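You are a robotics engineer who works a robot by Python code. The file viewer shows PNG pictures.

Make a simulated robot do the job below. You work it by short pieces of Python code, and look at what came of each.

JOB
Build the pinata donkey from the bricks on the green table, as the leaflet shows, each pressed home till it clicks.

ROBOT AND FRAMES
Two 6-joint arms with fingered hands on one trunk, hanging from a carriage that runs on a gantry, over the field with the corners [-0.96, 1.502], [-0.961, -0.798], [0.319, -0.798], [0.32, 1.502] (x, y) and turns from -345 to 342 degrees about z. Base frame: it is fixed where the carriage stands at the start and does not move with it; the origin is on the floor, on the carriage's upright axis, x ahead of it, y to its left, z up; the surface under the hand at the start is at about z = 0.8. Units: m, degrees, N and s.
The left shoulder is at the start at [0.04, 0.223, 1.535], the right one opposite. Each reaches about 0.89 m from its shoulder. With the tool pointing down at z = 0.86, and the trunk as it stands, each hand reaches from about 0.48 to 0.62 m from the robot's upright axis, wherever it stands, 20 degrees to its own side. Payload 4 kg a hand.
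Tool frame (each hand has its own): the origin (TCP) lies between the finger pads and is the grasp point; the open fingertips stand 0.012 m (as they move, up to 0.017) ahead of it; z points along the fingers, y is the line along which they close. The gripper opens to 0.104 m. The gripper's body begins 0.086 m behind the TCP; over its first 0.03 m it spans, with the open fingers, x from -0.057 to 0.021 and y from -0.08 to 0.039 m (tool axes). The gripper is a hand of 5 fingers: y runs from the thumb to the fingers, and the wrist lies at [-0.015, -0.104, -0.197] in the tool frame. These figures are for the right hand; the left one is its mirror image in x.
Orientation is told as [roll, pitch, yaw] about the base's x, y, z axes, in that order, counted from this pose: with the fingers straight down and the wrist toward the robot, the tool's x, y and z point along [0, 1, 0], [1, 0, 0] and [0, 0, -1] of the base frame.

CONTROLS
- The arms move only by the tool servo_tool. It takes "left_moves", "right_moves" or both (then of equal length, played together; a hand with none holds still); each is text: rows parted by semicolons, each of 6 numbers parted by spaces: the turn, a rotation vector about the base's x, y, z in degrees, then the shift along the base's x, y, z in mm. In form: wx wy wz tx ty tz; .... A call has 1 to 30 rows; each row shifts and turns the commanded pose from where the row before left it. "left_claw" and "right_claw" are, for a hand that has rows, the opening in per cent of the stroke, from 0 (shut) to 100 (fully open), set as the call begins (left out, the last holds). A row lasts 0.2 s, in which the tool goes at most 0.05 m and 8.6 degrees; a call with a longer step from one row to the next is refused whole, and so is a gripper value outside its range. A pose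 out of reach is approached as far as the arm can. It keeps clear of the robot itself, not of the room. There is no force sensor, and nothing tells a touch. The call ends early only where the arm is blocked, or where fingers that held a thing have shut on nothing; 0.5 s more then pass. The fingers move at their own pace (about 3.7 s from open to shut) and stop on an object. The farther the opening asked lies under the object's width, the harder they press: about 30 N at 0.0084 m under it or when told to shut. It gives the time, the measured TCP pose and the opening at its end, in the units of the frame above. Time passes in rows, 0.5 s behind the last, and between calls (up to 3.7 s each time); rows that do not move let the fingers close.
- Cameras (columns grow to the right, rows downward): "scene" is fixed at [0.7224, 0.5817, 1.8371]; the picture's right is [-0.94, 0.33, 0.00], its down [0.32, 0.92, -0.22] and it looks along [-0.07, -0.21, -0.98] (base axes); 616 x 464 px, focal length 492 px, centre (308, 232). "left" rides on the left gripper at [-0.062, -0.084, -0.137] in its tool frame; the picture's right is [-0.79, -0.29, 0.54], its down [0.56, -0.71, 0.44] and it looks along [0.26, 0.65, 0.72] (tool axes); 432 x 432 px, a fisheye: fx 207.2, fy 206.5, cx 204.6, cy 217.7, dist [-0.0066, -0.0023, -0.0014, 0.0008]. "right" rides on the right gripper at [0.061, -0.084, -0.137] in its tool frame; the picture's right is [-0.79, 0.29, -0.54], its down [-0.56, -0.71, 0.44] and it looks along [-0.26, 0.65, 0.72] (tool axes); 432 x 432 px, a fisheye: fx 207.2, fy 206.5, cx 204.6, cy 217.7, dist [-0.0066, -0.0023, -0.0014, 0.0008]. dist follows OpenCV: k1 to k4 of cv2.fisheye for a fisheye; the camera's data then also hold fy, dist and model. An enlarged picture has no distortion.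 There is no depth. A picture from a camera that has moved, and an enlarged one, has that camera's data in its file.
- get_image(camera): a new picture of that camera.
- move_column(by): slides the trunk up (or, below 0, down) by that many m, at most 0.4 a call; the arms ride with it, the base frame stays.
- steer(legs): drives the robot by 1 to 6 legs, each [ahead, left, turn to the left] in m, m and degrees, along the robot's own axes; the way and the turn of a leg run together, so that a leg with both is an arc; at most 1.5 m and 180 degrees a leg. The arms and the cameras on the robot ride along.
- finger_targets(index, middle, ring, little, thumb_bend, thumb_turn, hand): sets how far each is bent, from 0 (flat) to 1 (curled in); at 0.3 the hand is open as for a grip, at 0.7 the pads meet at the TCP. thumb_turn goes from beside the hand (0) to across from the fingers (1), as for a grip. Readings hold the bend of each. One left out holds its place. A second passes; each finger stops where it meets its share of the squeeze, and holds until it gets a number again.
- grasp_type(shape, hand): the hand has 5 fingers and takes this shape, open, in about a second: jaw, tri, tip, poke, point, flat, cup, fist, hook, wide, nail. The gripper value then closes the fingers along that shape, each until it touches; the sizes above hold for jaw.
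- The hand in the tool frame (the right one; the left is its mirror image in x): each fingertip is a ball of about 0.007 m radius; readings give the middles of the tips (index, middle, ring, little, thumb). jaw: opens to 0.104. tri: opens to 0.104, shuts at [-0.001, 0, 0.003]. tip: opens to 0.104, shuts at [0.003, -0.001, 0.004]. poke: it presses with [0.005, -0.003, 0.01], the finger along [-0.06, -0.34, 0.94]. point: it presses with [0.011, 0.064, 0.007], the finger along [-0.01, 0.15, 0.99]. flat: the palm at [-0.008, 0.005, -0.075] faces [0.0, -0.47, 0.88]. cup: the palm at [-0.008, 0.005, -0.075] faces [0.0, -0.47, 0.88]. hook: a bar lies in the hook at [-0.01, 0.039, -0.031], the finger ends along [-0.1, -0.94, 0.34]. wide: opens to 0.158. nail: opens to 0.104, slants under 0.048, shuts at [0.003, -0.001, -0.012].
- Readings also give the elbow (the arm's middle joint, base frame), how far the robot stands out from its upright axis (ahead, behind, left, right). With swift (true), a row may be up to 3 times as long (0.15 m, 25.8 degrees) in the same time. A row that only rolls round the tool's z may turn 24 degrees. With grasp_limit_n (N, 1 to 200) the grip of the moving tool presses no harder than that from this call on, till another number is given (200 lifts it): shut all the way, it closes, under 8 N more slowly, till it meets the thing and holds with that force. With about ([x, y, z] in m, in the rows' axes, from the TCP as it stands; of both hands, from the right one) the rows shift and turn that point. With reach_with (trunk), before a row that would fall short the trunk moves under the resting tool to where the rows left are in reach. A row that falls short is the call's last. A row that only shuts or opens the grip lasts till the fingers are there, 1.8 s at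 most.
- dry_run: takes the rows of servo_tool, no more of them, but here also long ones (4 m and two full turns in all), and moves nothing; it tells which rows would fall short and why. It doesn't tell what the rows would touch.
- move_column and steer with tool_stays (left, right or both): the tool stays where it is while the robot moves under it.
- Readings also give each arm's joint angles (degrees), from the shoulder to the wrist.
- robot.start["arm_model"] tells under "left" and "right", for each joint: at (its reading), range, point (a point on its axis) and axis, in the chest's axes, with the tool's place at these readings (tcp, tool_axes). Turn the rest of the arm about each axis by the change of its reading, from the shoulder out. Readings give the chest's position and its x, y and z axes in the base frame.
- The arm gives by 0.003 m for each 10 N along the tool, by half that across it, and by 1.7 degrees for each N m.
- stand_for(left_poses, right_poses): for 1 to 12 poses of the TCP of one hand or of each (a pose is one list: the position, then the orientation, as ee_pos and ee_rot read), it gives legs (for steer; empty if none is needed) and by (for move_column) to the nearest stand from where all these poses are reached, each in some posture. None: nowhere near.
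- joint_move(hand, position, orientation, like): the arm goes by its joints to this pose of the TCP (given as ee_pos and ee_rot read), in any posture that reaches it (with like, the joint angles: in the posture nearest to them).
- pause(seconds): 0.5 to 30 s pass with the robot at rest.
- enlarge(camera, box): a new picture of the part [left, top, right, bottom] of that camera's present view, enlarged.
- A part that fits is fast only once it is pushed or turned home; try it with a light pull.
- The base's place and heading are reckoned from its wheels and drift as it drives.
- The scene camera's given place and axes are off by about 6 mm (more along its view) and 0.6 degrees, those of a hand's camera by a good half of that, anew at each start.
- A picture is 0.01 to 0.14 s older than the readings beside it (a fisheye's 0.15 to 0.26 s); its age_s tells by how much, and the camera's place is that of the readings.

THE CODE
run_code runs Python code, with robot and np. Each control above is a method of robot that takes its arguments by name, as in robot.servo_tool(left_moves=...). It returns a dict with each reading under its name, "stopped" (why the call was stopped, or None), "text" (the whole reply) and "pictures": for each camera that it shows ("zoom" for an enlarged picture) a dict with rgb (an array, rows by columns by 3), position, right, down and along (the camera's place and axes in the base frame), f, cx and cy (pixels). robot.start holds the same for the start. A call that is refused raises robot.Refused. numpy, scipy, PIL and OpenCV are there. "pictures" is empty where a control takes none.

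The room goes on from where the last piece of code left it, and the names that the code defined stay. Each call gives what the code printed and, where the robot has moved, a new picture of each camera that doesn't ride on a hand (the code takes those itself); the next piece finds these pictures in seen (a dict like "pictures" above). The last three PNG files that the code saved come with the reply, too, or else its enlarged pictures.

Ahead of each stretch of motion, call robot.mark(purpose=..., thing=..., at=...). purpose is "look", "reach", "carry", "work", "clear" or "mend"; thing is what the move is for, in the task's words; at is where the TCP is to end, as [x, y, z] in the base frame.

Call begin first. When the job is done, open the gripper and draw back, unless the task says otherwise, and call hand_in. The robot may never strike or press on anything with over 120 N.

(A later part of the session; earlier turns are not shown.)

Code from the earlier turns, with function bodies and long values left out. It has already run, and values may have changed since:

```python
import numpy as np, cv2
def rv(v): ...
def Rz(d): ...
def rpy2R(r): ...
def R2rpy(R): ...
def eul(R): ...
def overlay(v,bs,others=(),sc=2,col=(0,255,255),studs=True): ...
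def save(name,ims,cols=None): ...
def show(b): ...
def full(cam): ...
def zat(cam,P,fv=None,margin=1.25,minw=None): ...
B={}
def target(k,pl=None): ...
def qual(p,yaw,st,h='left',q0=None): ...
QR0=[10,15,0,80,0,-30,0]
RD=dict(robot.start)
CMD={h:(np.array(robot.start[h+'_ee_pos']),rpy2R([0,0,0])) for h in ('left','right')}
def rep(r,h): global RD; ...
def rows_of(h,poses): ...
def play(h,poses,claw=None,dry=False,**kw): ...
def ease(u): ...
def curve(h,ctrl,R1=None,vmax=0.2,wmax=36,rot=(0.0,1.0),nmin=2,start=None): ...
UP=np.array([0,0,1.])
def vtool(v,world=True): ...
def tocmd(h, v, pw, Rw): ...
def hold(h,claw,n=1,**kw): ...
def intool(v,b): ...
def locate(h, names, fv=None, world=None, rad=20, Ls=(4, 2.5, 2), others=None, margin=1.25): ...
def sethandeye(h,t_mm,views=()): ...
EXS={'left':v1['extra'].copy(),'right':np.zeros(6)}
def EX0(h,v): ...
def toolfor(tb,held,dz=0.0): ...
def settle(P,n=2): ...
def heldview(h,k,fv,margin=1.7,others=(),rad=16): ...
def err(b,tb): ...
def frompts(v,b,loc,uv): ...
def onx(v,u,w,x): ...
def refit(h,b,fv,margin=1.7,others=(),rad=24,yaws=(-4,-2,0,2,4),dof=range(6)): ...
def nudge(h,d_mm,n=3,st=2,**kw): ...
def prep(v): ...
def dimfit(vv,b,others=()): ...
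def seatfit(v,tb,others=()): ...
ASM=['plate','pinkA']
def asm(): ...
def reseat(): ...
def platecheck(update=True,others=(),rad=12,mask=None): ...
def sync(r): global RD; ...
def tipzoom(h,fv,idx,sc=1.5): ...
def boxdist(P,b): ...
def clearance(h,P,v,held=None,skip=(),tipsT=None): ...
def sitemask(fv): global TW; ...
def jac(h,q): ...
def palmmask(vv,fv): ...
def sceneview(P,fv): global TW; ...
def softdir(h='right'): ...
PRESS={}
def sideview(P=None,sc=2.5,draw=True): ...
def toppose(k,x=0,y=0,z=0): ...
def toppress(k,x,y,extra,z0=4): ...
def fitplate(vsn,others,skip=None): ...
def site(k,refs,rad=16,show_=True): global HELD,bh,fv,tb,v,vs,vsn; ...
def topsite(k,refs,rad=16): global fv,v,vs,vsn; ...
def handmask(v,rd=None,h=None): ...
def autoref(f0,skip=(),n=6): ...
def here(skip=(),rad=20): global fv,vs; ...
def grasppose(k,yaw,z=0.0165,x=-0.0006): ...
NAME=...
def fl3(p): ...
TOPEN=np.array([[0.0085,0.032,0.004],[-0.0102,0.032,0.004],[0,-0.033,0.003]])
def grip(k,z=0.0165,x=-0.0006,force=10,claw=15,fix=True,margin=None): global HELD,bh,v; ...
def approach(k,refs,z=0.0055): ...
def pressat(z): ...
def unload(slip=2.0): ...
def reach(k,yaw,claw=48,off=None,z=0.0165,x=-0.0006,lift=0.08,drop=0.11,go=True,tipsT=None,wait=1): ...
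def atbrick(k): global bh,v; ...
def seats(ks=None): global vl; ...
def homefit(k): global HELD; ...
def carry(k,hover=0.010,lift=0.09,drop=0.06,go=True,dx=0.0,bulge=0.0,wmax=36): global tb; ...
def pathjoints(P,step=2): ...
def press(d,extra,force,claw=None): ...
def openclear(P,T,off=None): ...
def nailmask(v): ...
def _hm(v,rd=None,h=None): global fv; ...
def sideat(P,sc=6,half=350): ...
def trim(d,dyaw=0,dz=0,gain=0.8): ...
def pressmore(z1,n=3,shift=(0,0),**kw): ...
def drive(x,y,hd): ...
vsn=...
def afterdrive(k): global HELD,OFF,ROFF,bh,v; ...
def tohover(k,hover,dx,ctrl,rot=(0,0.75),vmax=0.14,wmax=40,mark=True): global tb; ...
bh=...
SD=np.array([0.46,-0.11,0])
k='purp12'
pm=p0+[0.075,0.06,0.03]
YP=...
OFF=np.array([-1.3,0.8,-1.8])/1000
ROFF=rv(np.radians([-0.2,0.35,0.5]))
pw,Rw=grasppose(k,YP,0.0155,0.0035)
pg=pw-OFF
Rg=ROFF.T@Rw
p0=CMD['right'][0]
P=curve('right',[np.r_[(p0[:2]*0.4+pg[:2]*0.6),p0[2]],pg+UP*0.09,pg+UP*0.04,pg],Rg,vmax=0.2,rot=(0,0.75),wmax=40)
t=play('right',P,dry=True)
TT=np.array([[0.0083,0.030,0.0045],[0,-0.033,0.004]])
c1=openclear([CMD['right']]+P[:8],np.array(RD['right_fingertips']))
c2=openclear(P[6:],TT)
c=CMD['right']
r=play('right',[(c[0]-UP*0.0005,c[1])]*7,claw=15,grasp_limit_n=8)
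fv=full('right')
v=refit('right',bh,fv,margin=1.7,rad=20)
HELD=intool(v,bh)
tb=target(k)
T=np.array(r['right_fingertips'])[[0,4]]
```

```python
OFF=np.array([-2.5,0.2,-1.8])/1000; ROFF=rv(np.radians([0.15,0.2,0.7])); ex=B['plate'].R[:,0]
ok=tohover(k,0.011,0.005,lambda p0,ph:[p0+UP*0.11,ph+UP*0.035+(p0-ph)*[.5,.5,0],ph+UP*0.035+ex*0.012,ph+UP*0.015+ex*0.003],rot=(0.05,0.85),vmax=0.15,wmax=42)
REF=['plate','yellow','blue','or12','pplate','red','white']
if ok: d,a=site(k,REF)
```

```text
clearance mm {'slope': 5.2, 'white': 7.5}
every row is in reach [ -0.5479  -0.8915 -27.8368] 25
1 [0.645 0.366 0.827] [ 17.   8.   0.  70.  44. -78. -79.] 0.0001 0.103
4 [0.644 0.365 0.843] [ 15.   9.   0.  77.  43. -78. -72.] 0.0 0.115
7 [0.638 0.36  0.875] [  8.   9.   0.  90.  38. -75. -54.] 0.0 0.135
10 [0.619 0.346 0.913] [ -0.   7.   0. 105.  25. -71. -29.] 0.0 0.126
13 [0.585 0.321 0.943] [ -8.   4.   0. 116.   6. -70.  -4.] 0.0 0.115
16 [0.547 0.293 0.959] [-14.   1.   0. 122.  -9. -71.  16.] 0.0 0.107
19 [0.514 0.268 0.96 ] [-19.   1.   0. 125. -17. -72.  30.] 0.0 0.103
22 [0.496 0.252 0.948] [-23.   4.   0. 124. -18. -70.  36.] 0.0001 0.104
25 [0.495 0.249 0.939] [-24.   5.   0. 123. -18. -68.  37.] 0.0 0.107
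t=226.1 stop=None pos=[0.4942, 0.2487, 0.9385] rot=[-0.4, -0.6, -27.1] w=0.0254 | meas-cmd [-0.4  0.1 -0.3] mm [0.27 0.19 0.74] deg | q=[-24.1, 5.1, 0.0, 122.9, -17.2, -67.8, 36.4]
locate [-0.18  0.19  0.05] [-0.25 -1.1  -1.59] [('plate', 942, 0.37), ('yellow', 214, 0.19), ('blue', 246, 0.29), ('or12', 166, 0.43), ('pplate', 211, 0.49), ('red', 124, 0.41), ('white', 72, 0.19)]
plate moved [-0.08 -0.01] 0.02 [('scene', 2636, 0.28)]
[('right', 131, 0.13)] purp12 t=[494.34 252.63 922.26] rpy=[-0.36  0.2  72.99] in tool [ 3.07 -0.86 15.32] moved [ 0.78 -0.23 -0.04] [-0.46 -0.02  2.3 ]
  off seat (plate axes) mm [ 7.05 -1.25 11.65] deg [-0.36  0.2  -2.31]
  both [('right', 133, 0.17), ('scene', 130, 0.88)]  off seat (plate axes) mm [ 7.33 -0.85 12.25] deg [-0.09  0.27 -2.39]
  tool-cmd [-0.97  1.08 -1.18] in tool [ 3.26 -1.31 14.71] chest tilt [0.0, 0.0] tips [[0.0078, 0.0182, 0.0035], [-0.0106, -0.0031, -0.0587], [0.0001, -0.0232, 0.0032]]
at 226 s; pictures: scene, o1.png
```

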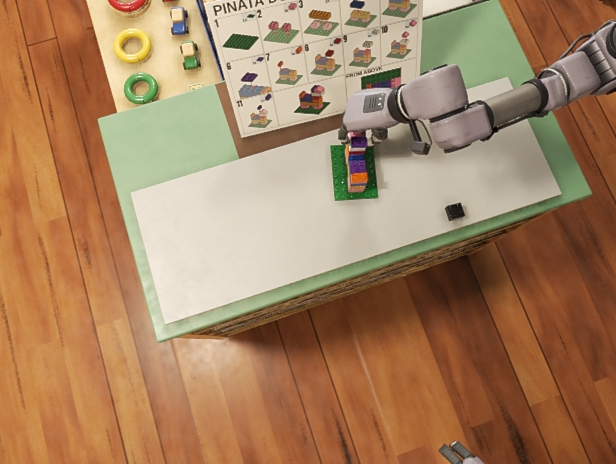

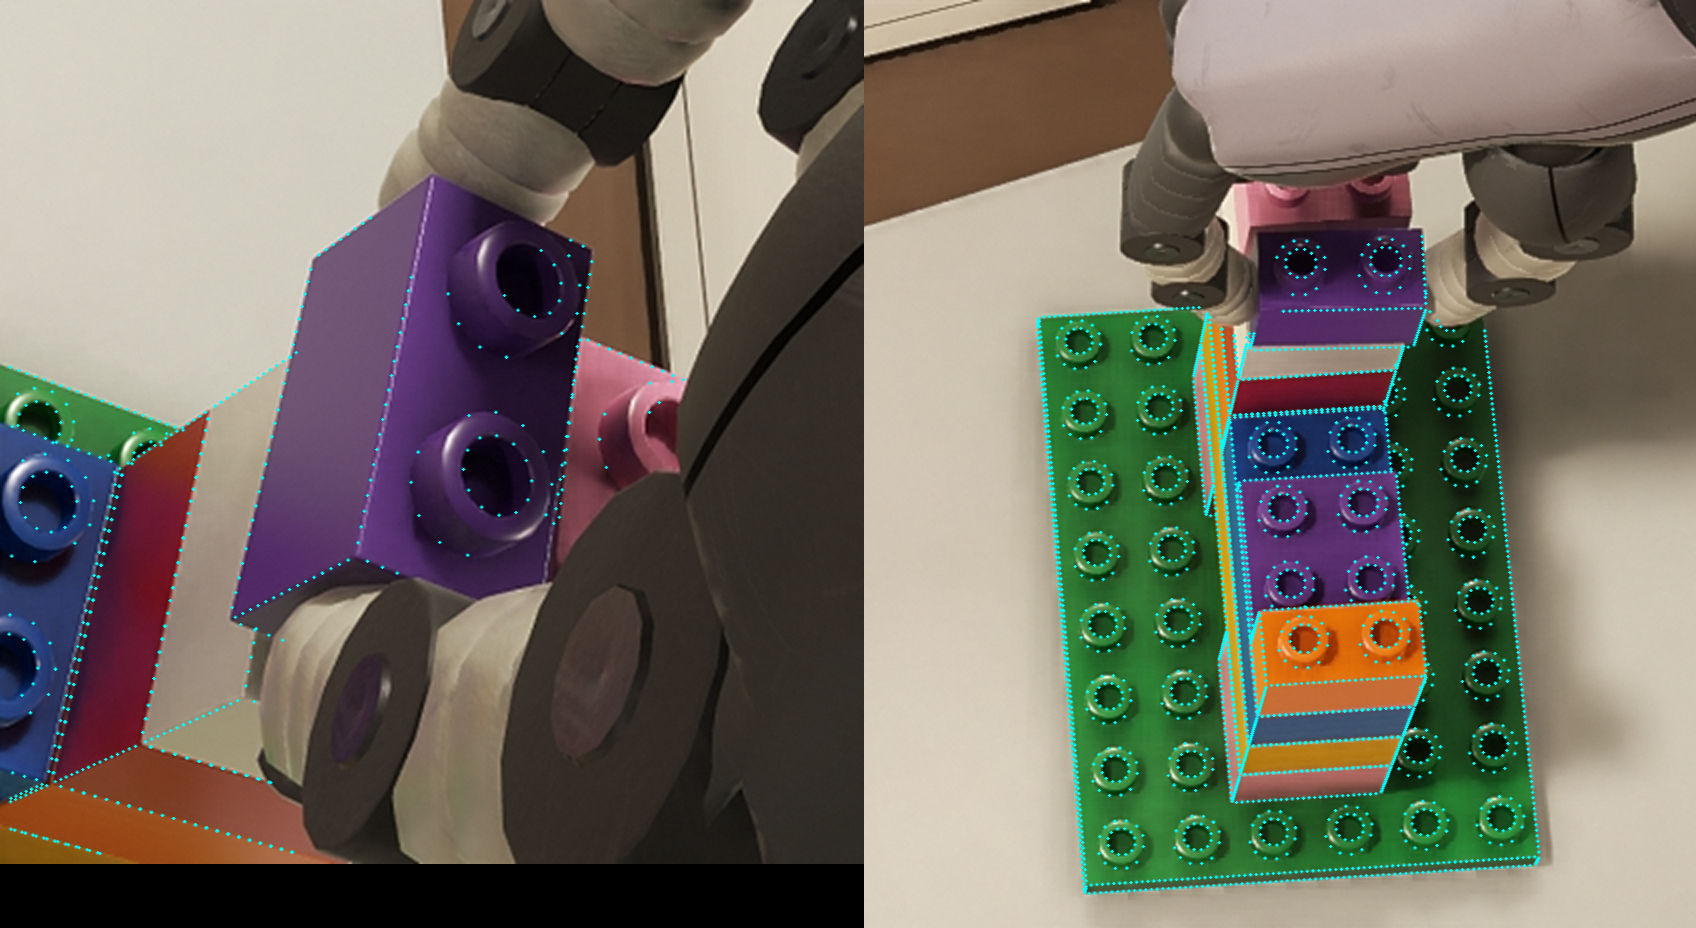

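```python
p0,R=CMD['right']; c=p0-B['plate'].R@np.array([5.6,-0.7,0])/1000-UP*0.006; Q=Rz(2.3); arm=R@HELD[0]; c=c+arm-Q@arm
play('right',settle(curve('right',[c+UP*0.002,c],Q@R,nmin=3,rot=(0,0.7)),2)); d,a=site(k,REF)
```

```text
t=227.2 stop=None pos=[0.4914, 0.244, 0.9326] rot=[-0.5, -0.6, -24.7] w=0.0256 | meas-cmd [-1.3  0.6 -0.2] mm [0.17 0.24 0.84] deg | q=[-25.3, 7.8, 0.0, 122.4, -14.6, -65.7, 36.2]
locate [-0.03  0.02  0.17] [-1.74 -1.17 -1.97] [('plate', 915, 0.33), ('yellow', 214, 0.2), ('blue', 245, 0.32), ('or12', 166, 0.55), ('pplate', 213, 0.49), ('red', 127, 0.33), ('white', 107, 0.44)]
plate moved [-0. -0.] 0.0 [('scene', 2698, 0.28)]
[('right', 129, 0.17)] purp12 t=[492.06 245.91 916.89] rpy=[ 0.12  0.43 77.15] in tool [ 2.61 -0.98 14.94] moved [-0.64  0.33  0.23] [ 0.19 -0.28 -1.82]
  off seat (plate axes) mm [-0.02 -0.74  6.28] deg [0.12 0.44 1.84]
  both [('right', 131, 0.35), ('scene', 139, 0.31)]  off seat (plate axes) mm [ 0.24 -0.31  6.94] deg [0.4  0.67 1.79]
  tool-cmd [-0.88 -0.06 -0.93] in tool [ 2.79 -1.44 14.27] chest tilt [0.0, 0.0] tips [[0.0071, 0.0194, 0.0051], [-0.0106, -0.0031, -0.0587], [-0.001, -0.0217, 0.0026]]
at 227 s; pictures: scene, o1.png
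```

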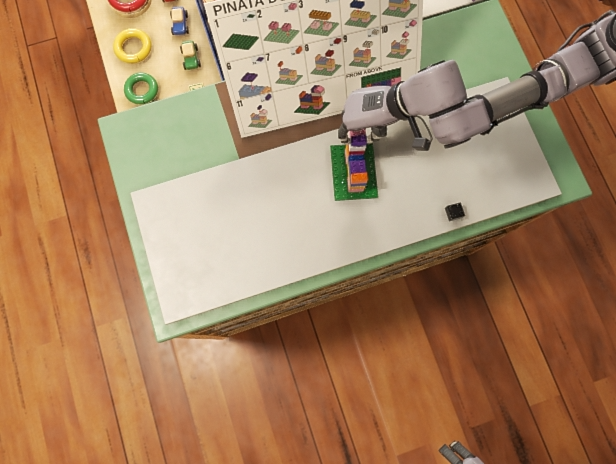

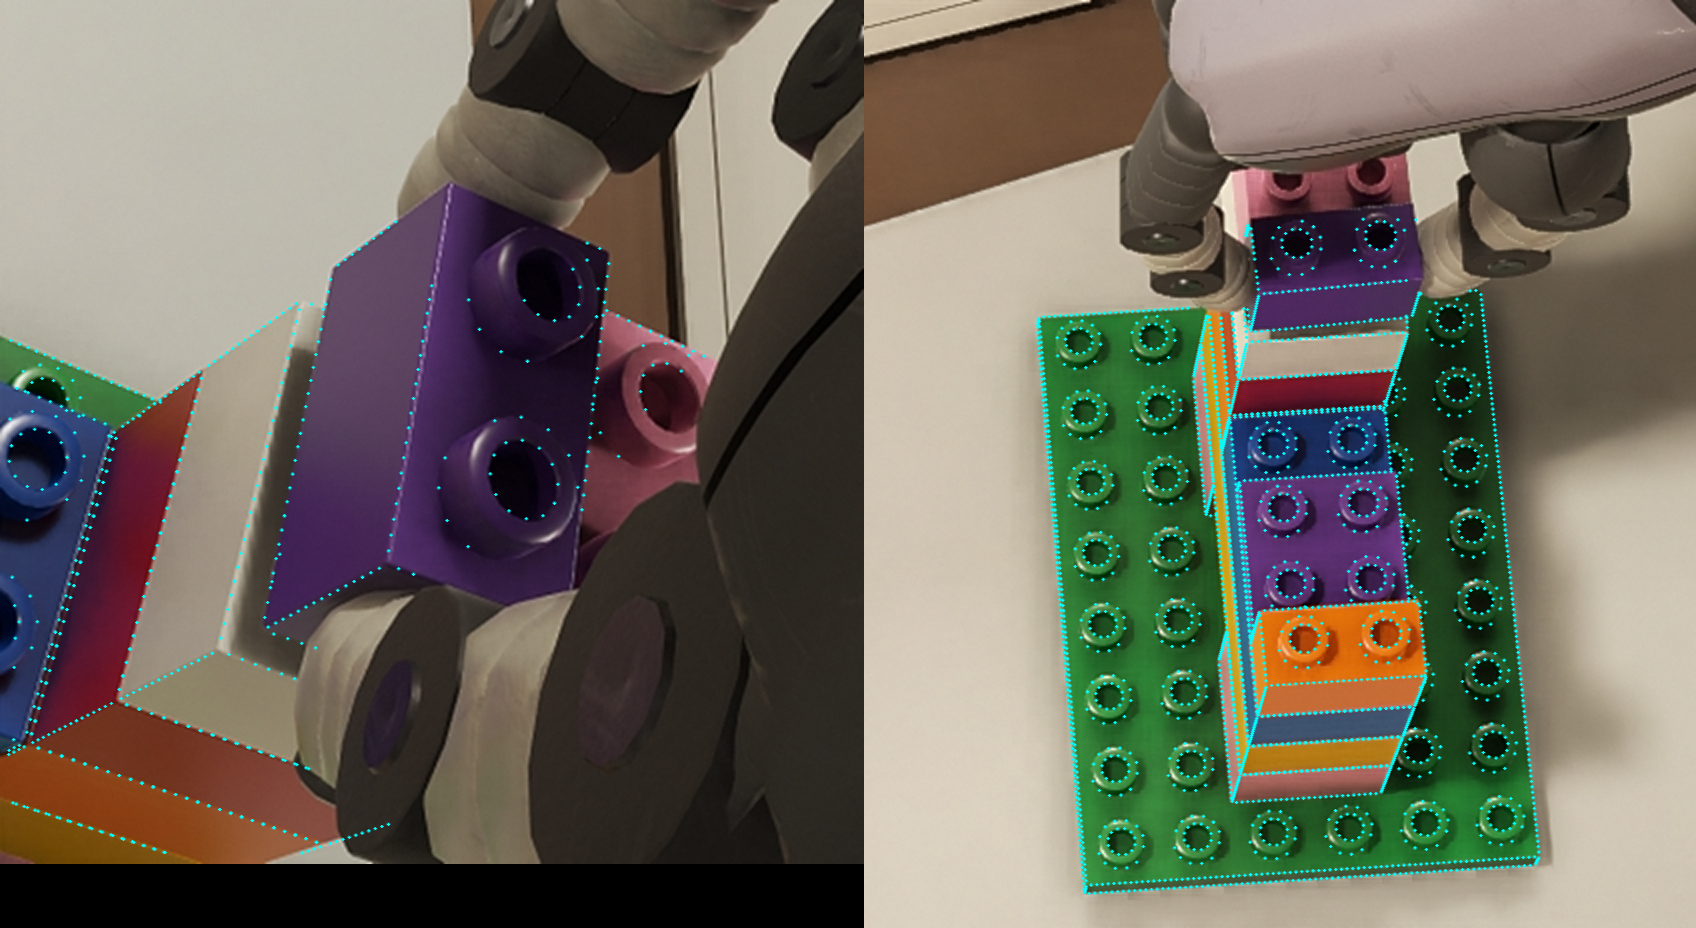

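```python
d,a=trim(np.array([0.0,-0.25,0]),-1.1,-4.0,1.0)
if np.hypot(d[0],d[1])<0.55 and max(abs(a))<2.2 and d[2]<4.1:
    r=press(np.array([0,0,2.7]),8,14)
    HELD=(HELD[0]-[0,0,0.001],HELD[1]); d,a=site(k,REF); d,a=homefit(k)
    save('o1.png',[overlay(v,[B[k]]+asm()),overlay(vsn,[B[k]]+asm())[:,200:1032]])
```

```text
t=227.9 stop=None pos=[0.4926, 0.2436, 0.9287] rot=[-0.5, -0.5, -25.8] w=0.0257 | meas-cmd [ 0.2  0.2 -0.1] mm [0.22 0.33 0.84] deg | q=[-25.1, 7.2, 0.0, 121.5, -15.6, -65.4, 37.0]
locate [-0.01  0.03  0.16] [-0.27 -1.77 -0.97] [('plate', 915, 0.33), ('yellow', 214, 0.2), ('blue', 245, 0.27), ('or12', 166, 0.66), ('pplate', 214, 0.47), ('red', 120, 0.29), ('white', 97, 0.48)]
plate moved [ 0.01 -0.  ] 0.01 [('scene', 2678, 0.28)]
[('right', 129, 0.19)] purp12 t=[491.63 245.74 913.23] rpy=[ 0.35  0.92 76.03] in tool [ 2.44 -1.17 14.69] moved [-0.35  0.27  0.42] [-0.14 -0.2   0.1 ]
  off seat (plate axes) mm [-0.29 -0.36  2.62] deg [0.34 0.92 0.72]
  both [('right', 128, 0.31), ('scene', 115, 0.31)]  off seat (plate axes) mm [-0.05 -0.    3.22] deg [0.41 1.17 0.74]
  tool-cmd [-0.79 -0.22 -0.84] in tool [ 2.6  -1.56 14.09] chest tilt [-0.0001, 0.0] tips [[0.0073, 0.0182, 0.0042], [-0.0106, -0.0031, -0.0587], [-0.001, -0.0217, 0.0026]]
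t=229.2 stop=None pos=[0.4899, 0.2427, 0.9237] rot=[-0.3, -1.2, -25.8] w=0.0264 | meas-cmd [ 1.7 -1.7  5.6] mm [ 0.09 -0.39  0.84] deg | q=[-26.0, 7.0, 0.0, 120.8, -16.2, -63.4, 37.7]
locate [-0.16  0.16  0.18] [-0.92 -0.76 -1.19] [('plate', 905, 0.37), ('yellow', 214, 0.24), ('blue', 245, 0.3), ('or12', 166, 0.64), ('pplate', 214, 0.47), ('red', 117, 0.36), ('white', 96, 0.33)]
plate moved [-0.06 -0.02] -0.0 [('scene', 2674, 0.31)]
[('right', 125, 0.22)] purp12 t=[491.34 245.87 910.31] rpy=[-0.23  0.11 75.67] in tool [ 3.02 -0.37 12.94] moved [ 0.42  1.2  -0.14] [0.08 0.98 0.34]
  off seat (plate axes) mm [-0.22 -0.11 -0.3 ] deg [-0.23  0.11  0.36]
  both [('right', 126, 0.2), ('scene', 123, 0.41)]  off seat (plate axes) mm [-0.03  0.19  0.18] deg [-0.02  0.23  0.26]
  tool-cmd [ 1.97 -1.27  5.19] in tool [ 3.15 -0.69 12.47] chest tilt [0.0008, -0.0003] tips [[0.0068, 0.0189, 0.0041], [-0.0106, -0.0031, -0.0587], [-0.0006, -0.0206, 0.0022]]
HOME? [('right', 125, 0.22), ('scene', 121, 0.41)]  off seat (plate axes) mm [-0.02  0.18  0.18] deg [-0.05  0.21  0.22]
  in tool [ 3.15 -0.68 12.46]
at 229 s; pictures: scene, o1.png
```

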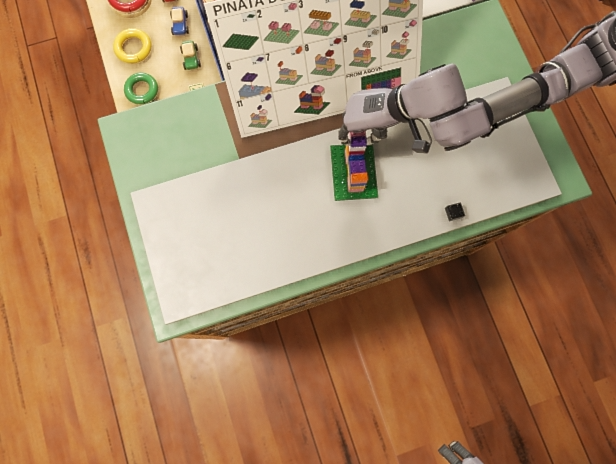

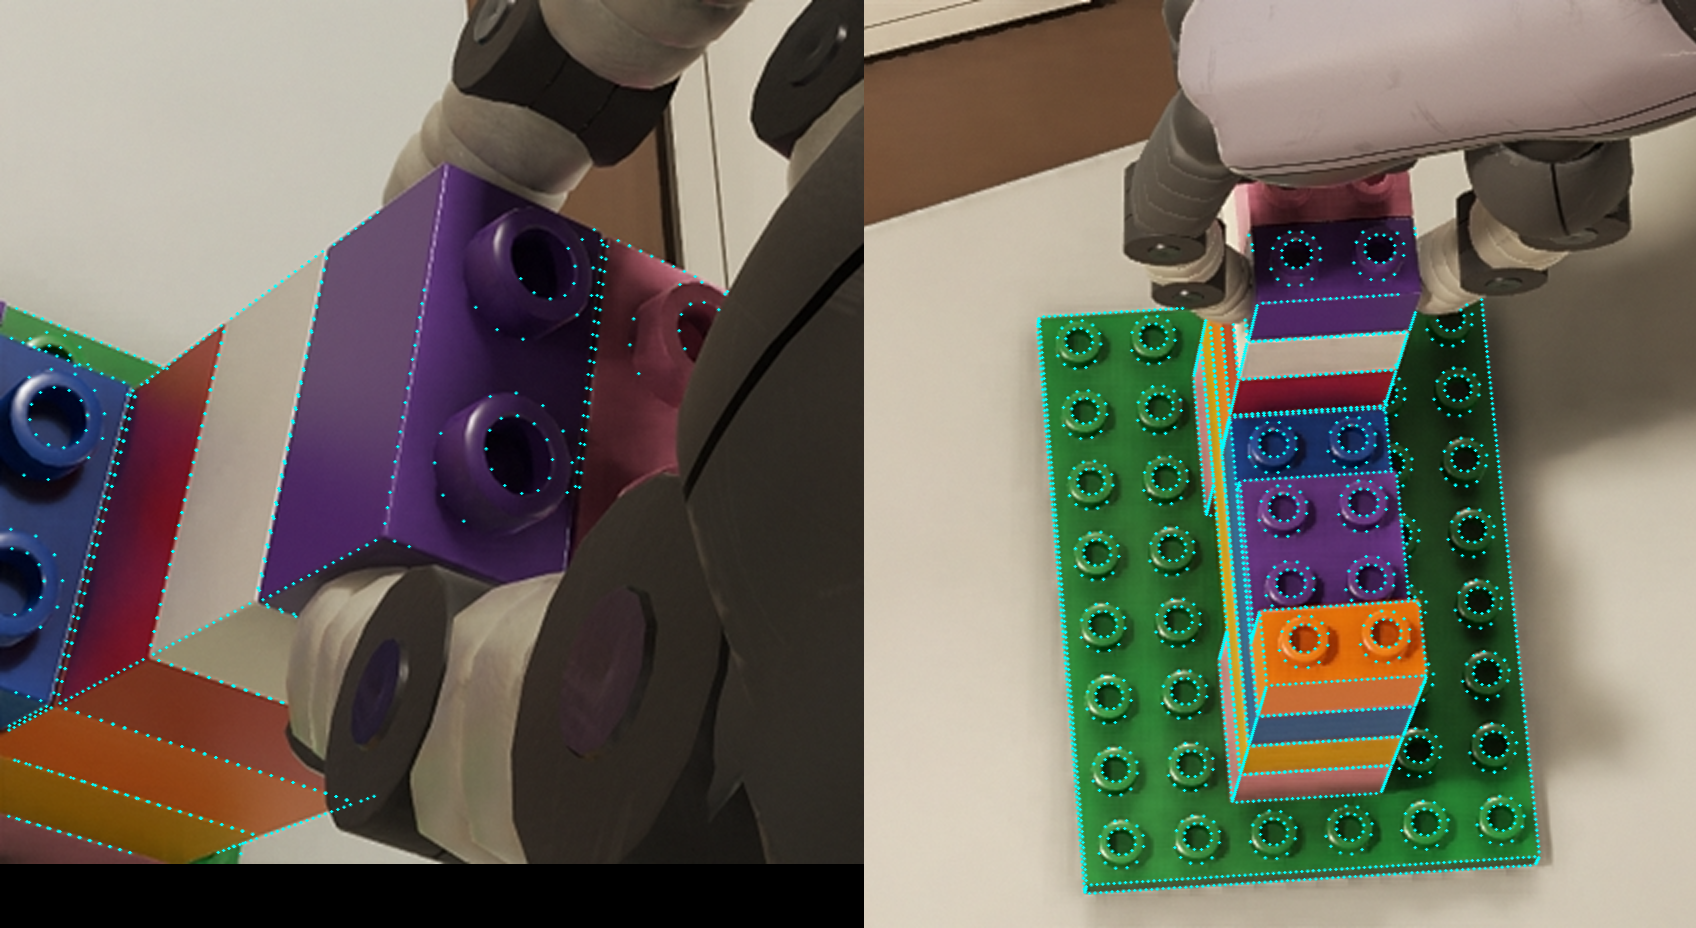

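```python
ASM.append(k); reseat()
Pm=np.concatenate([g.corners() for g in asm()])
def lv():
    fl=full('left'); fl['extra']=EXS['left']; vl=zat('left',Pm,fl,1.0); vl['extra']=EXS['left']; return vl
l0=lv(); s0=zat('scene',Pm,margin=1.1)
R=CMD['right'][1]; z=PRESS['z']; slip=1.3; base=PRESS['seat']+np.array([-0.0005,0,0])
robot.mark(purpose='work',thing=NAME[k],at=fl3(base+UP*0.002))
P=[(base+UP*q/1000-(SD*(1-z)-[0.5,0,0])*(q+slip)/(z+slip)/1000,R) for q in np.linspace(z,-slip,4)[1:]]+[(base+UP*q/1000,R) for q in (0.4,2.0)]
play('right',settle(P,2))
l1=lv(); s1=zat('scene',Pm,margin=1.1)
f0=full('right'); f0['extra']=EXS['right']; vr=zat('right',Pm,f0,0.95); vr['extra']=EXS['right']
save('o1.png',[overlay(l0,[]),overlay(l1,[])]); save('o2.png',[overlay(vr,asm()),overlay(s1,asm())[:,200:1032]])
```

```text
t=230.7 stop=None pos=[0.4891, 0.2427, 0.9263] rot=[-0.6, -0.4, -25.7] w=0.0261 | meas-cmd [-2.8 -0.7 -1.8] mm [0.17 0.46 0.94] deg | q=[-25.5, 7.4, 0.0, 121.3, -15.5, -64.9, 37.3]
at 231 s; pictures: scene, o1.png, o2.png
```

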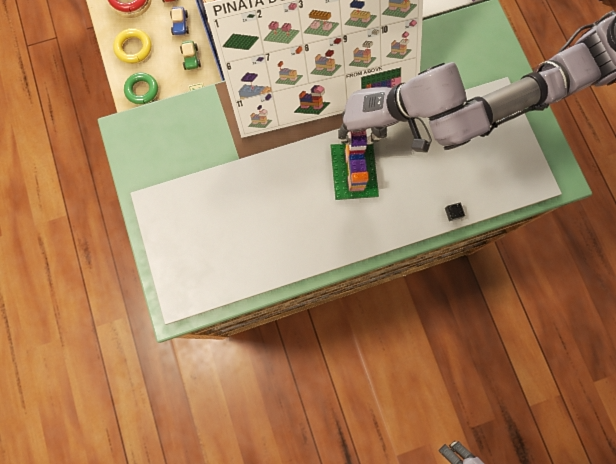

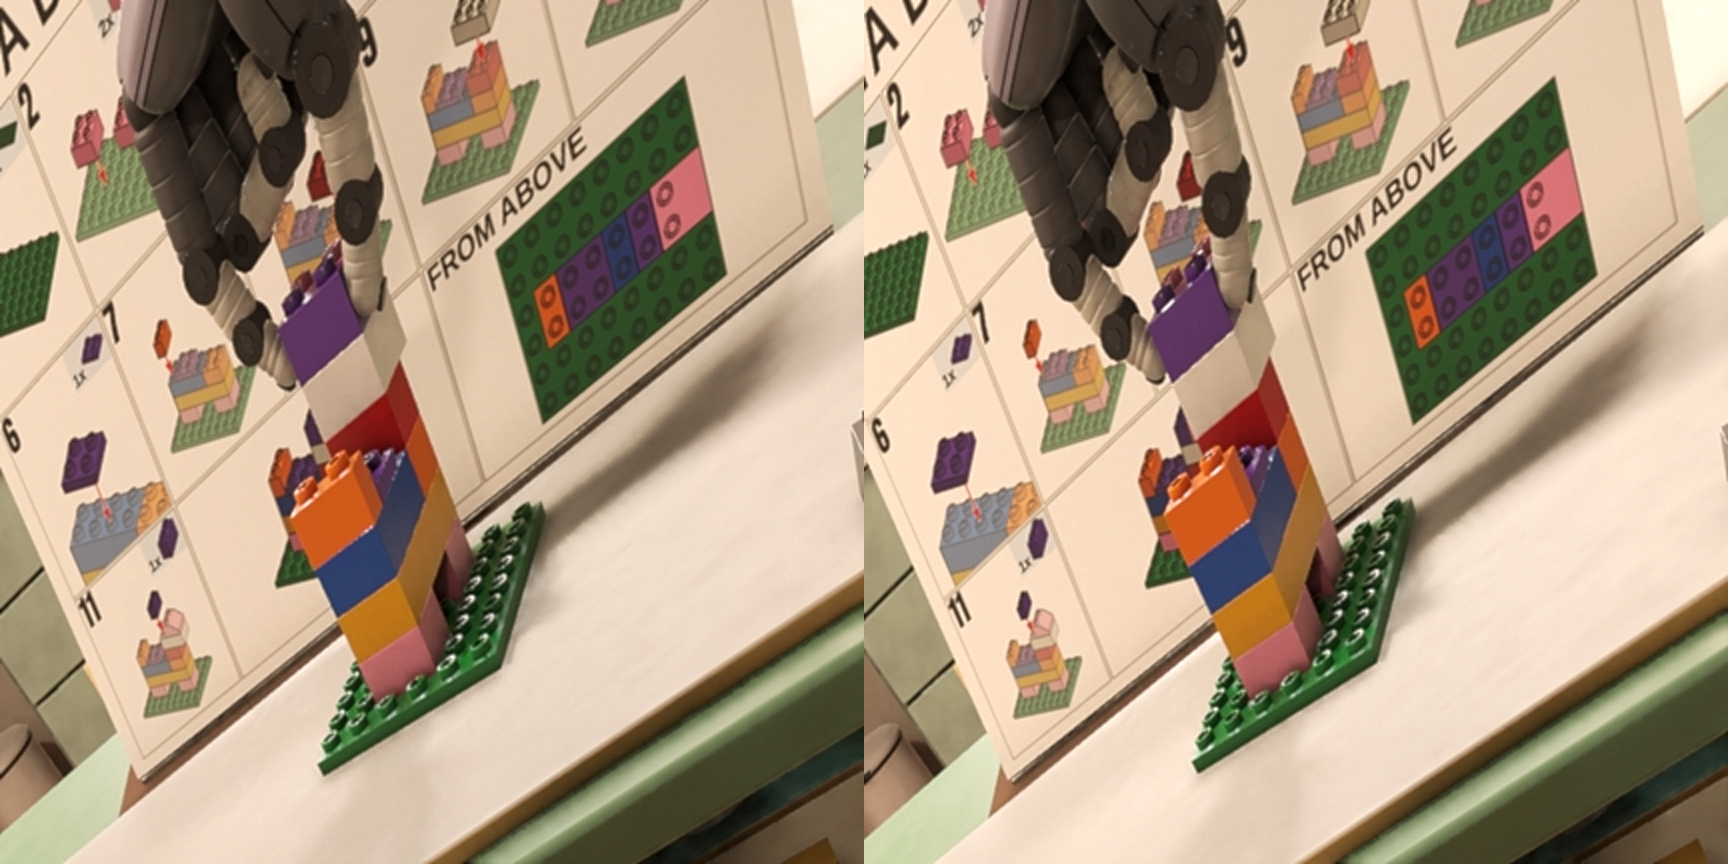

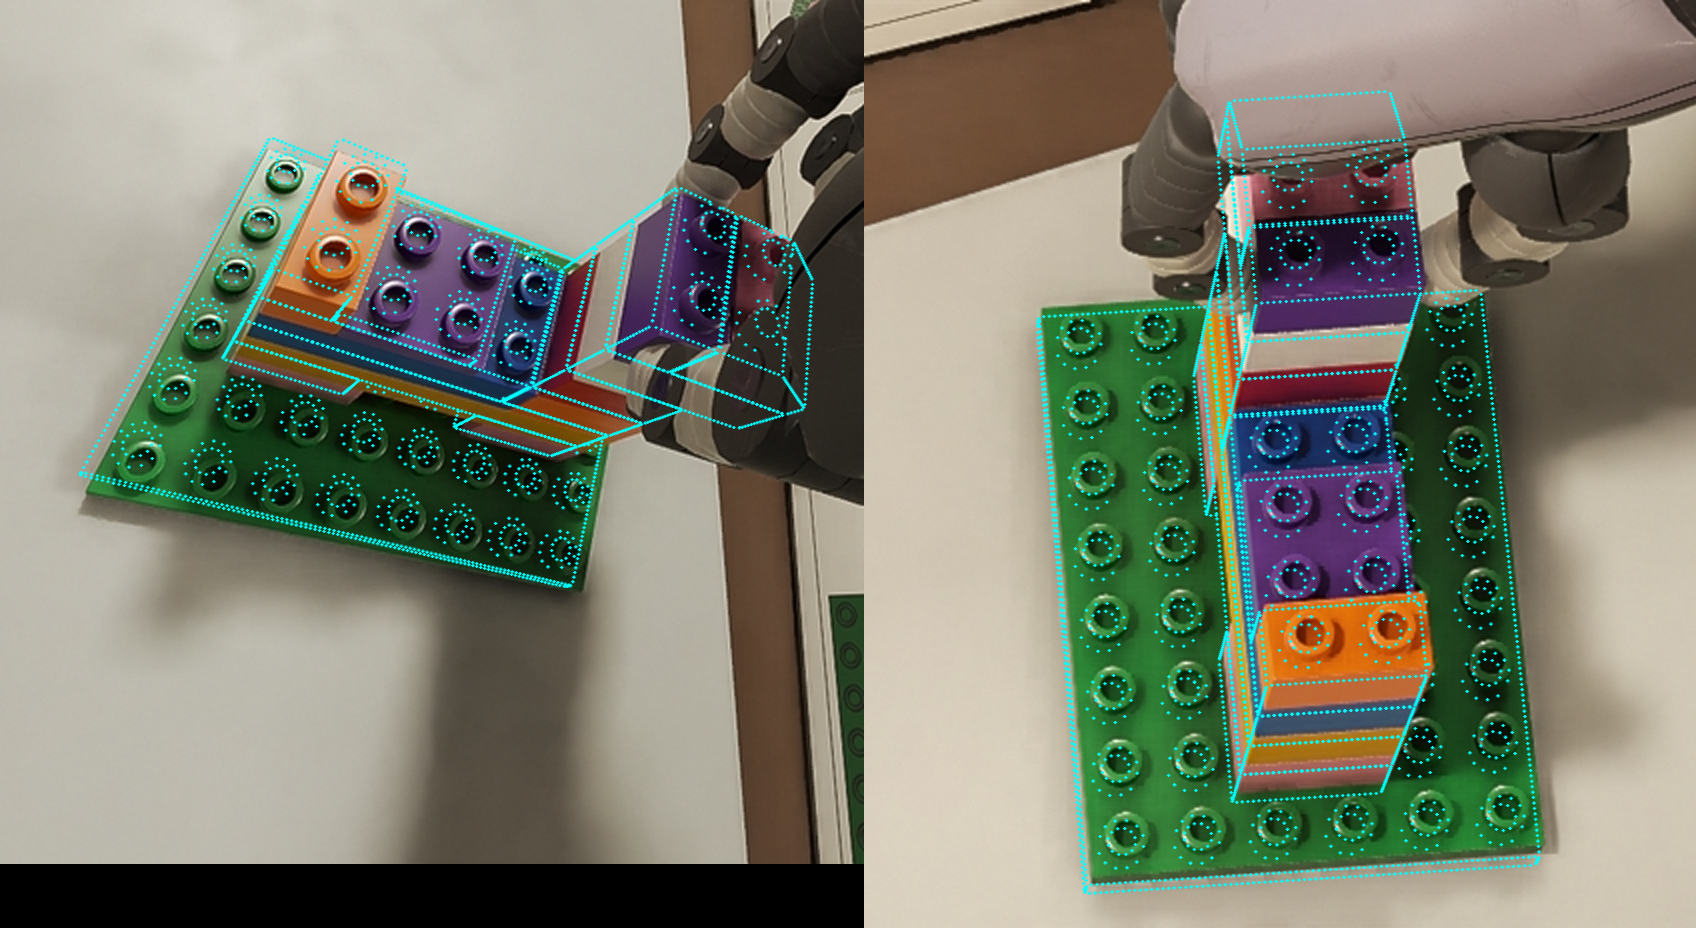

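```python
p0,R=CMD['right']; pd=base-UP*0.0012; st=(*RD['robot x, y, heading'],RD['chest position'][2])
for pe,yw in [([0.38,0.29,0.97],-26),([0.39,0.22,0.97],-35),([0.40,0.33,0.98],-15),([0.60,0.33,1.0],0),([0.56,0.40,1.0],0),([0.52,0.42,1.0],0),([0.46,0.42,0.99],0)]:
    pe=np.array(pe); P=[(pd,R)]*5+curve('right',[pd+UP*0.06,pd+UP*0.06+(pe-pd)*[.2,.2,0],pe],rpy2R([0,0,yw]),start=(pd,R),rot=(0.3,1))
    print(pe,yw,qual(pe,yw,st,'right',QR0)[0],play('right',P,dry=True).split('\n')[0],len(P)); openclear(P,np.array([[0.0088,0.0308,0.0043],[0.0005,-0.0331,0.0035]]))
```

```text
[0.38 0.29 0.97] -26 0.31 right hand would fall short: row 11, 12 (row 11: the arm would meet the robot's body; short by 0.007 m and 0.0 degrees; the last pose is in reach with the trunk moved by 0.05 m; with reach_with the robot looks for a place from which the rows are in reach) 12
clear {'red': 19.8, 'purp12': 5.7, 'slope': 7.7, 'white': 7.6}
[0.39 0.22 0.97] -35 0.49 every row is in reach 11
clear {'red': 19.8, 'purp12': 6.0, 'slope': 7.6, 'white': 7.6}
[0.4  0.33 0.98] -15 0.09 right hand would fall short: row 10, 11, 12 (row 10: the arm would meet the robot's body; short by 0.014 m and 2.0 degrees; no clear posture reaches the last pose from here; it does with the tool turned by [4.0, 15.0, 0.0] degrees about the base axes; with reach_with the robot looks for a place from which the rows are in reach) 12
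clear {'red': 19.8, 'purp12': 5.7, 'slope': 8.1, 'white': 7.6}
[0.6  0.33 1.  ] 0 1.4 every row is in reach 14
clear {'red': 19.8, 'purp12': 7.0, 'slope': 8.8, 'white': 7.6}
[0.56 0.4  1.  ] 0 -0.005 right hand would fall short: row 10, 11, 12, 13, 14 (row 10: the arm would meet the robot's body; short by 0.005 m and 1.0 degrees; the last pose is in reach with the trunk moved by -0.15 m; with reach_with the robot looks for a place from which the rows are in reach) 14
clear {'red': 19.8, 'purp12': 7.0, 'slope': 8.8, 'white': 7.6}
[0.52 0.42 1.  ] 0 -0.091 right hand would fall short: row 10, 11, 12, 13, 14 (row 10: the arm would meet the robot's body; short by 0.024 m and 3.0 degrees; no clear posture reaches the last pose from here; it does with the tool turned by [10.0, 11.0, 0.0] degrees about the base axes; with reach_with the robot looks for a place from which the rows are in reach) 14
clear {'red': 19.8, 'purp12': 6.9, 'slope': 8.8, 'white': 7.6}
[0.46 0.42 0.99] 0 -0.151 right hand would fall short: row 10, 11, 12, 13, 14 (row 10: the arm would meet the robot's body; short by 0.031 m and 4.0 degrees; no clear posture reaches the last pose from here; it does with the tool turned by [10.0, 11.0, 0.0] degrees about the base axes; with reach_with the robot looks for a place from which the rows are in reach) 14
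clear {'red': 19.8, 'purp12': 6.4, 'slope': 8.8, 'white': 7.6}
at 231 s; pictures: scene
```

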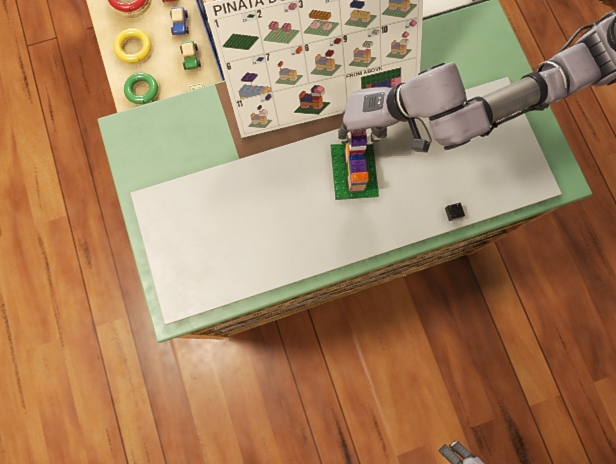

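```python
play('right',[(base+UP*0.0004,R),(pd,R)])
robot.mark(purpose='clear',thing='pinata donkey',at=fl3(pd+[-0.16,0.0,0.055]))
P=[(pd,R)]*3+curve('right',[pd+UP*0.055],R,vmax=0.12)
t=play('right',P,dry=True); print(t.split('\n')[0])
if t.startswith('every'):
    r=play('right',P,claw=70)
    if r['stopped'] is None and r['right_ee_pos'][2]>0.97:
        r=robot.steer(legs=[[-0.16,0.03,0]]); sync(r)
vp=platecheck(rad=20)
here(rad=36); Pm=np.concatenate([g.corners() for g in asm()])
vr=zat('right',Pm,fv,1.0); vr['extra']=fv['extra']; l1=lv()
for n in ASM[1:]:
    try: print(n,end=''); seatfit([vr,vp],target(n),[g for g in asm() if g.name!=n])
    except Exception as e: print(' ',e)
save('o1.png',[overlay(vr,[]),overlay(vp,[])[:,200:1032]]); save('o2.png',[overlay(l1,[]),overlay(vr,asm())])
```

```text
t=231.3 stop=None pos=[0.4917, 0.2428, 0.9252] rot=[-0.7, -0.5, -25.6] w=0.0257 | meas-cmd [-0.2 -0.6  0.3] mm [0.04 0.42 1.03] deg | q=[-25.4, 7.1, 0.0, 121.0, -15.8, -64.6, 37.2]
every row is in reach
t=234.5 stop=None pos=[0.4926, 0.2437, 0.9775] rot=[-0.6, -0.5, -25.6] w=0.0736 | meas-cmd [ 0.7  0.3 -2.4] mm [0.13 0.37 1.04] deg | q=[-23.8, 8.7, 0.0, 129.9, -13.6, -74.9, 35.2]
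t=236.1 None base [-0.0221, 0.5868, 3.9] chest [-0.024, 0.5862, 1.4198] R [0.3321, 0.2624, 0.9771] [-0.6, -0.5, -25.6] [-23.8, 8.7, 0.0, 129.9, -13.6, -74.9, 35.2] L [0.3534, 0.9038, 0.8757]
plate moved [-0.71 -0.62] 0.82 [('scene', 1243, 0.2)]
locate [ 0.14 -0.25  0.07] [-1.66 -3.78 -0.28] [('black', 295, 0.24), ('purp12', 198, 0.5), ('slope', 225, 0.3), ('white', 175, 0.31), ('or12', 158, 0.37), ('pplate', 218, 0.45)]
pinkA  seat fit [('right', 84, 0.27), ('scene', 150, 0.21)]  off seat (plate axes) mm [0.   0.   0.44] deg [-0.34 -0.33 -0.  ]
pinkB  seat fit [('right', 95, 0.34), ('scene', 83, 0.23)]  off seat (plate axes) mm [0.   0.   0.32] deg [-0.29  0.23  0.  ]
yellow  seat fit [('right', 192, 0.13), ('scene', 254, 0.2)]  off seat (plate axes) mm [0.   0.   0.45] deg [-0.36 -0.1   0.  ]
blue  seat fit [('right', 219, 0.28), ('scene', 284, 0.32)]  off seat (plate axes) mm [0.   0.   0.12] deg [-0.33  0.08  0.  ]
orange  seat fit [('right', 113, 0.33), ('scene', 109, 0.24)]  off seat (plate axes) mm [0.  0.  0.4] deg [-0.4   1.54  0.  ]
pplate  seat fit [('right', 224, 0.29), ('scene', 200, 0.21)]  off seat (plate axes) mm [0.   0.   0.05] deg [-0.53  0.02  0.  ]
or12  seat fit [('right', 160, 0.28), ('scene', 206, 0.27)]  off seat (plate axes) mm [0.  0.  0.1] deg [-0.26 -0.04 -0.  ]
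red  seat fit [('right', 149, 0.17), ('scene', 150, 0.31)]  off seat (plate axes) mm [0.   0.   0.12] deg [-0.37  0.28 -0.  ]
white  seat fit [('right', 176, 0.23), ('scene', 176, 0.29)]  off seat (plate axes) mm [0.   0.   0.25] deg [-0.46 -0.06 -0.  ]
slope  seat fit [('right', 225, 0.26), ('scene', 232, 0.33)]  off seat (plate axes) mm [0.   0.   0.07] deg [-0.2  0.1  0. ]
purp12  seat fit [('right', 198, 0.24), ('scene', 207, 0.36)]  off seat (plate axes) mm [0.   0.   0.21] deg [-0.71  0.69  0.  ]
at 236 s; pictures: scene, o1.png, o2.png
```

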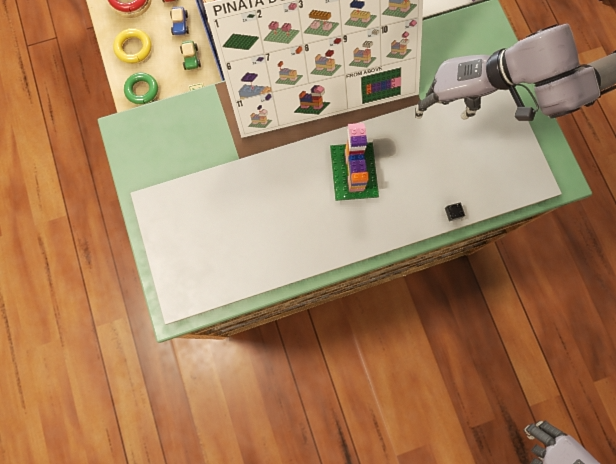

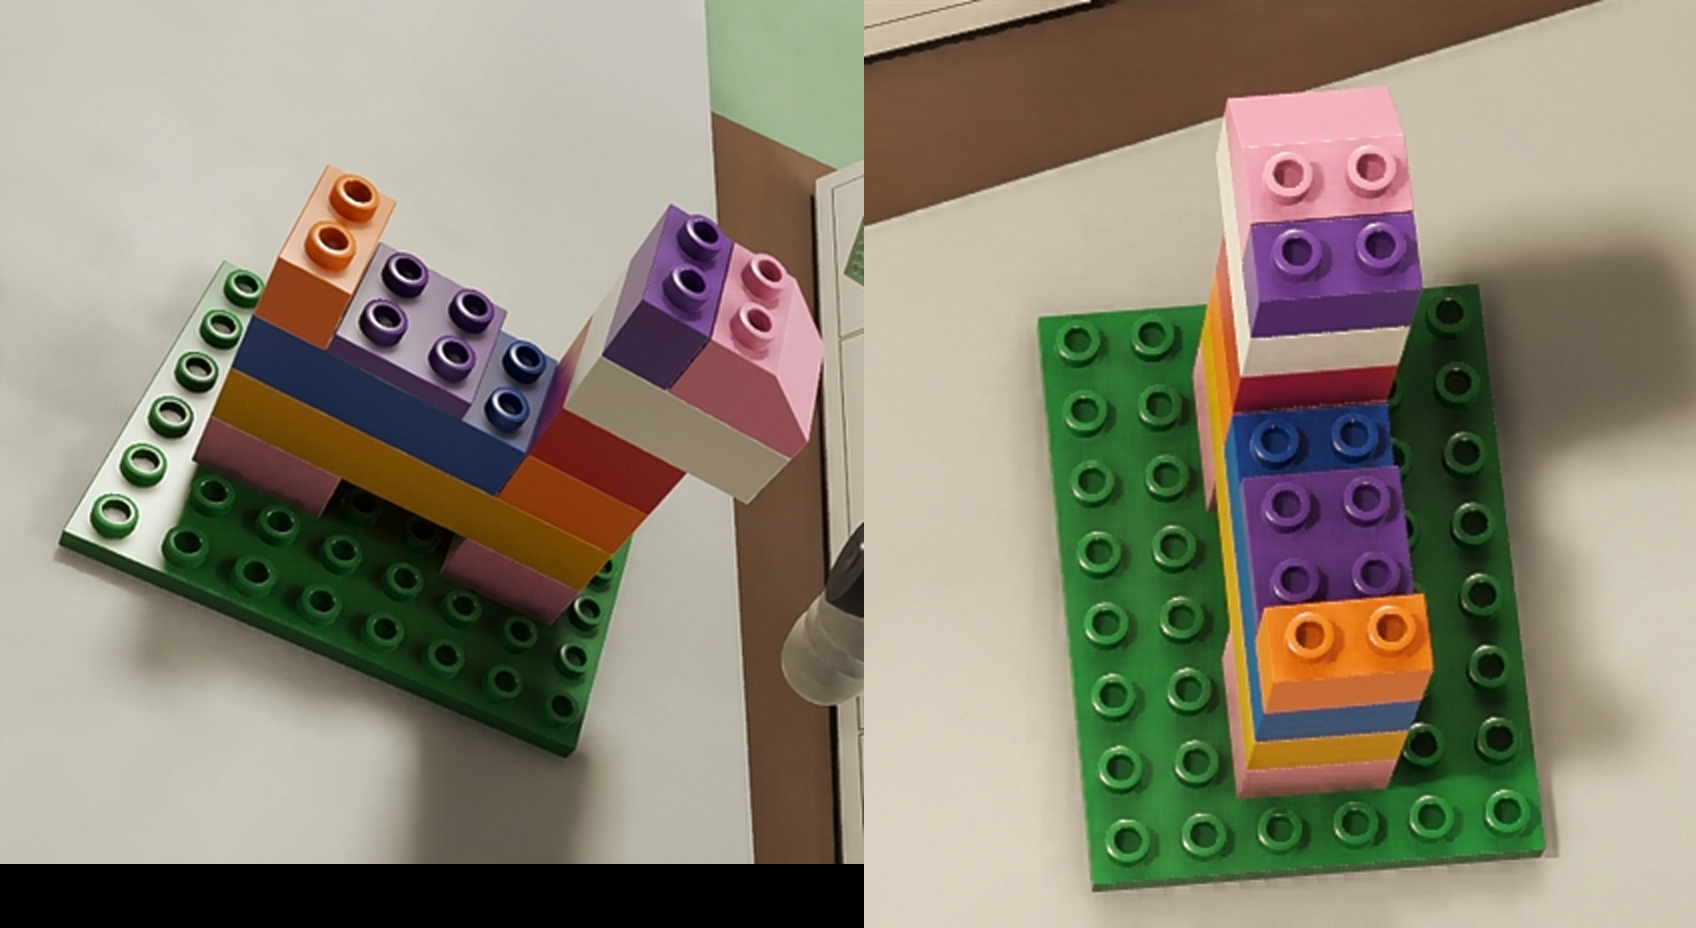

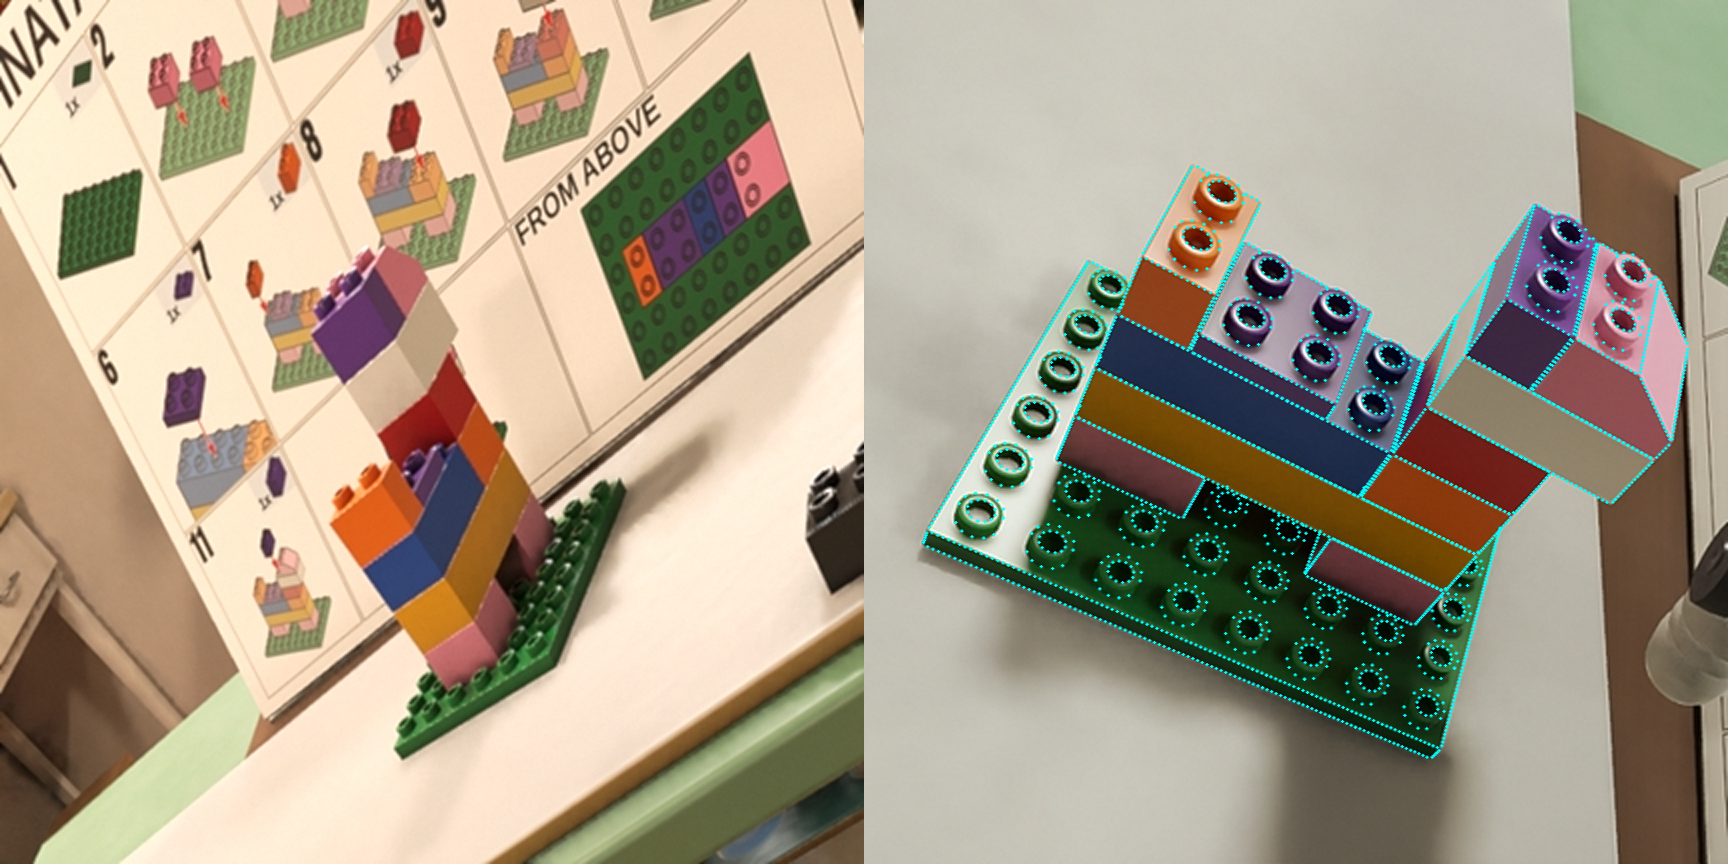

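Request:
hand_in()

```text
Handed in.
```

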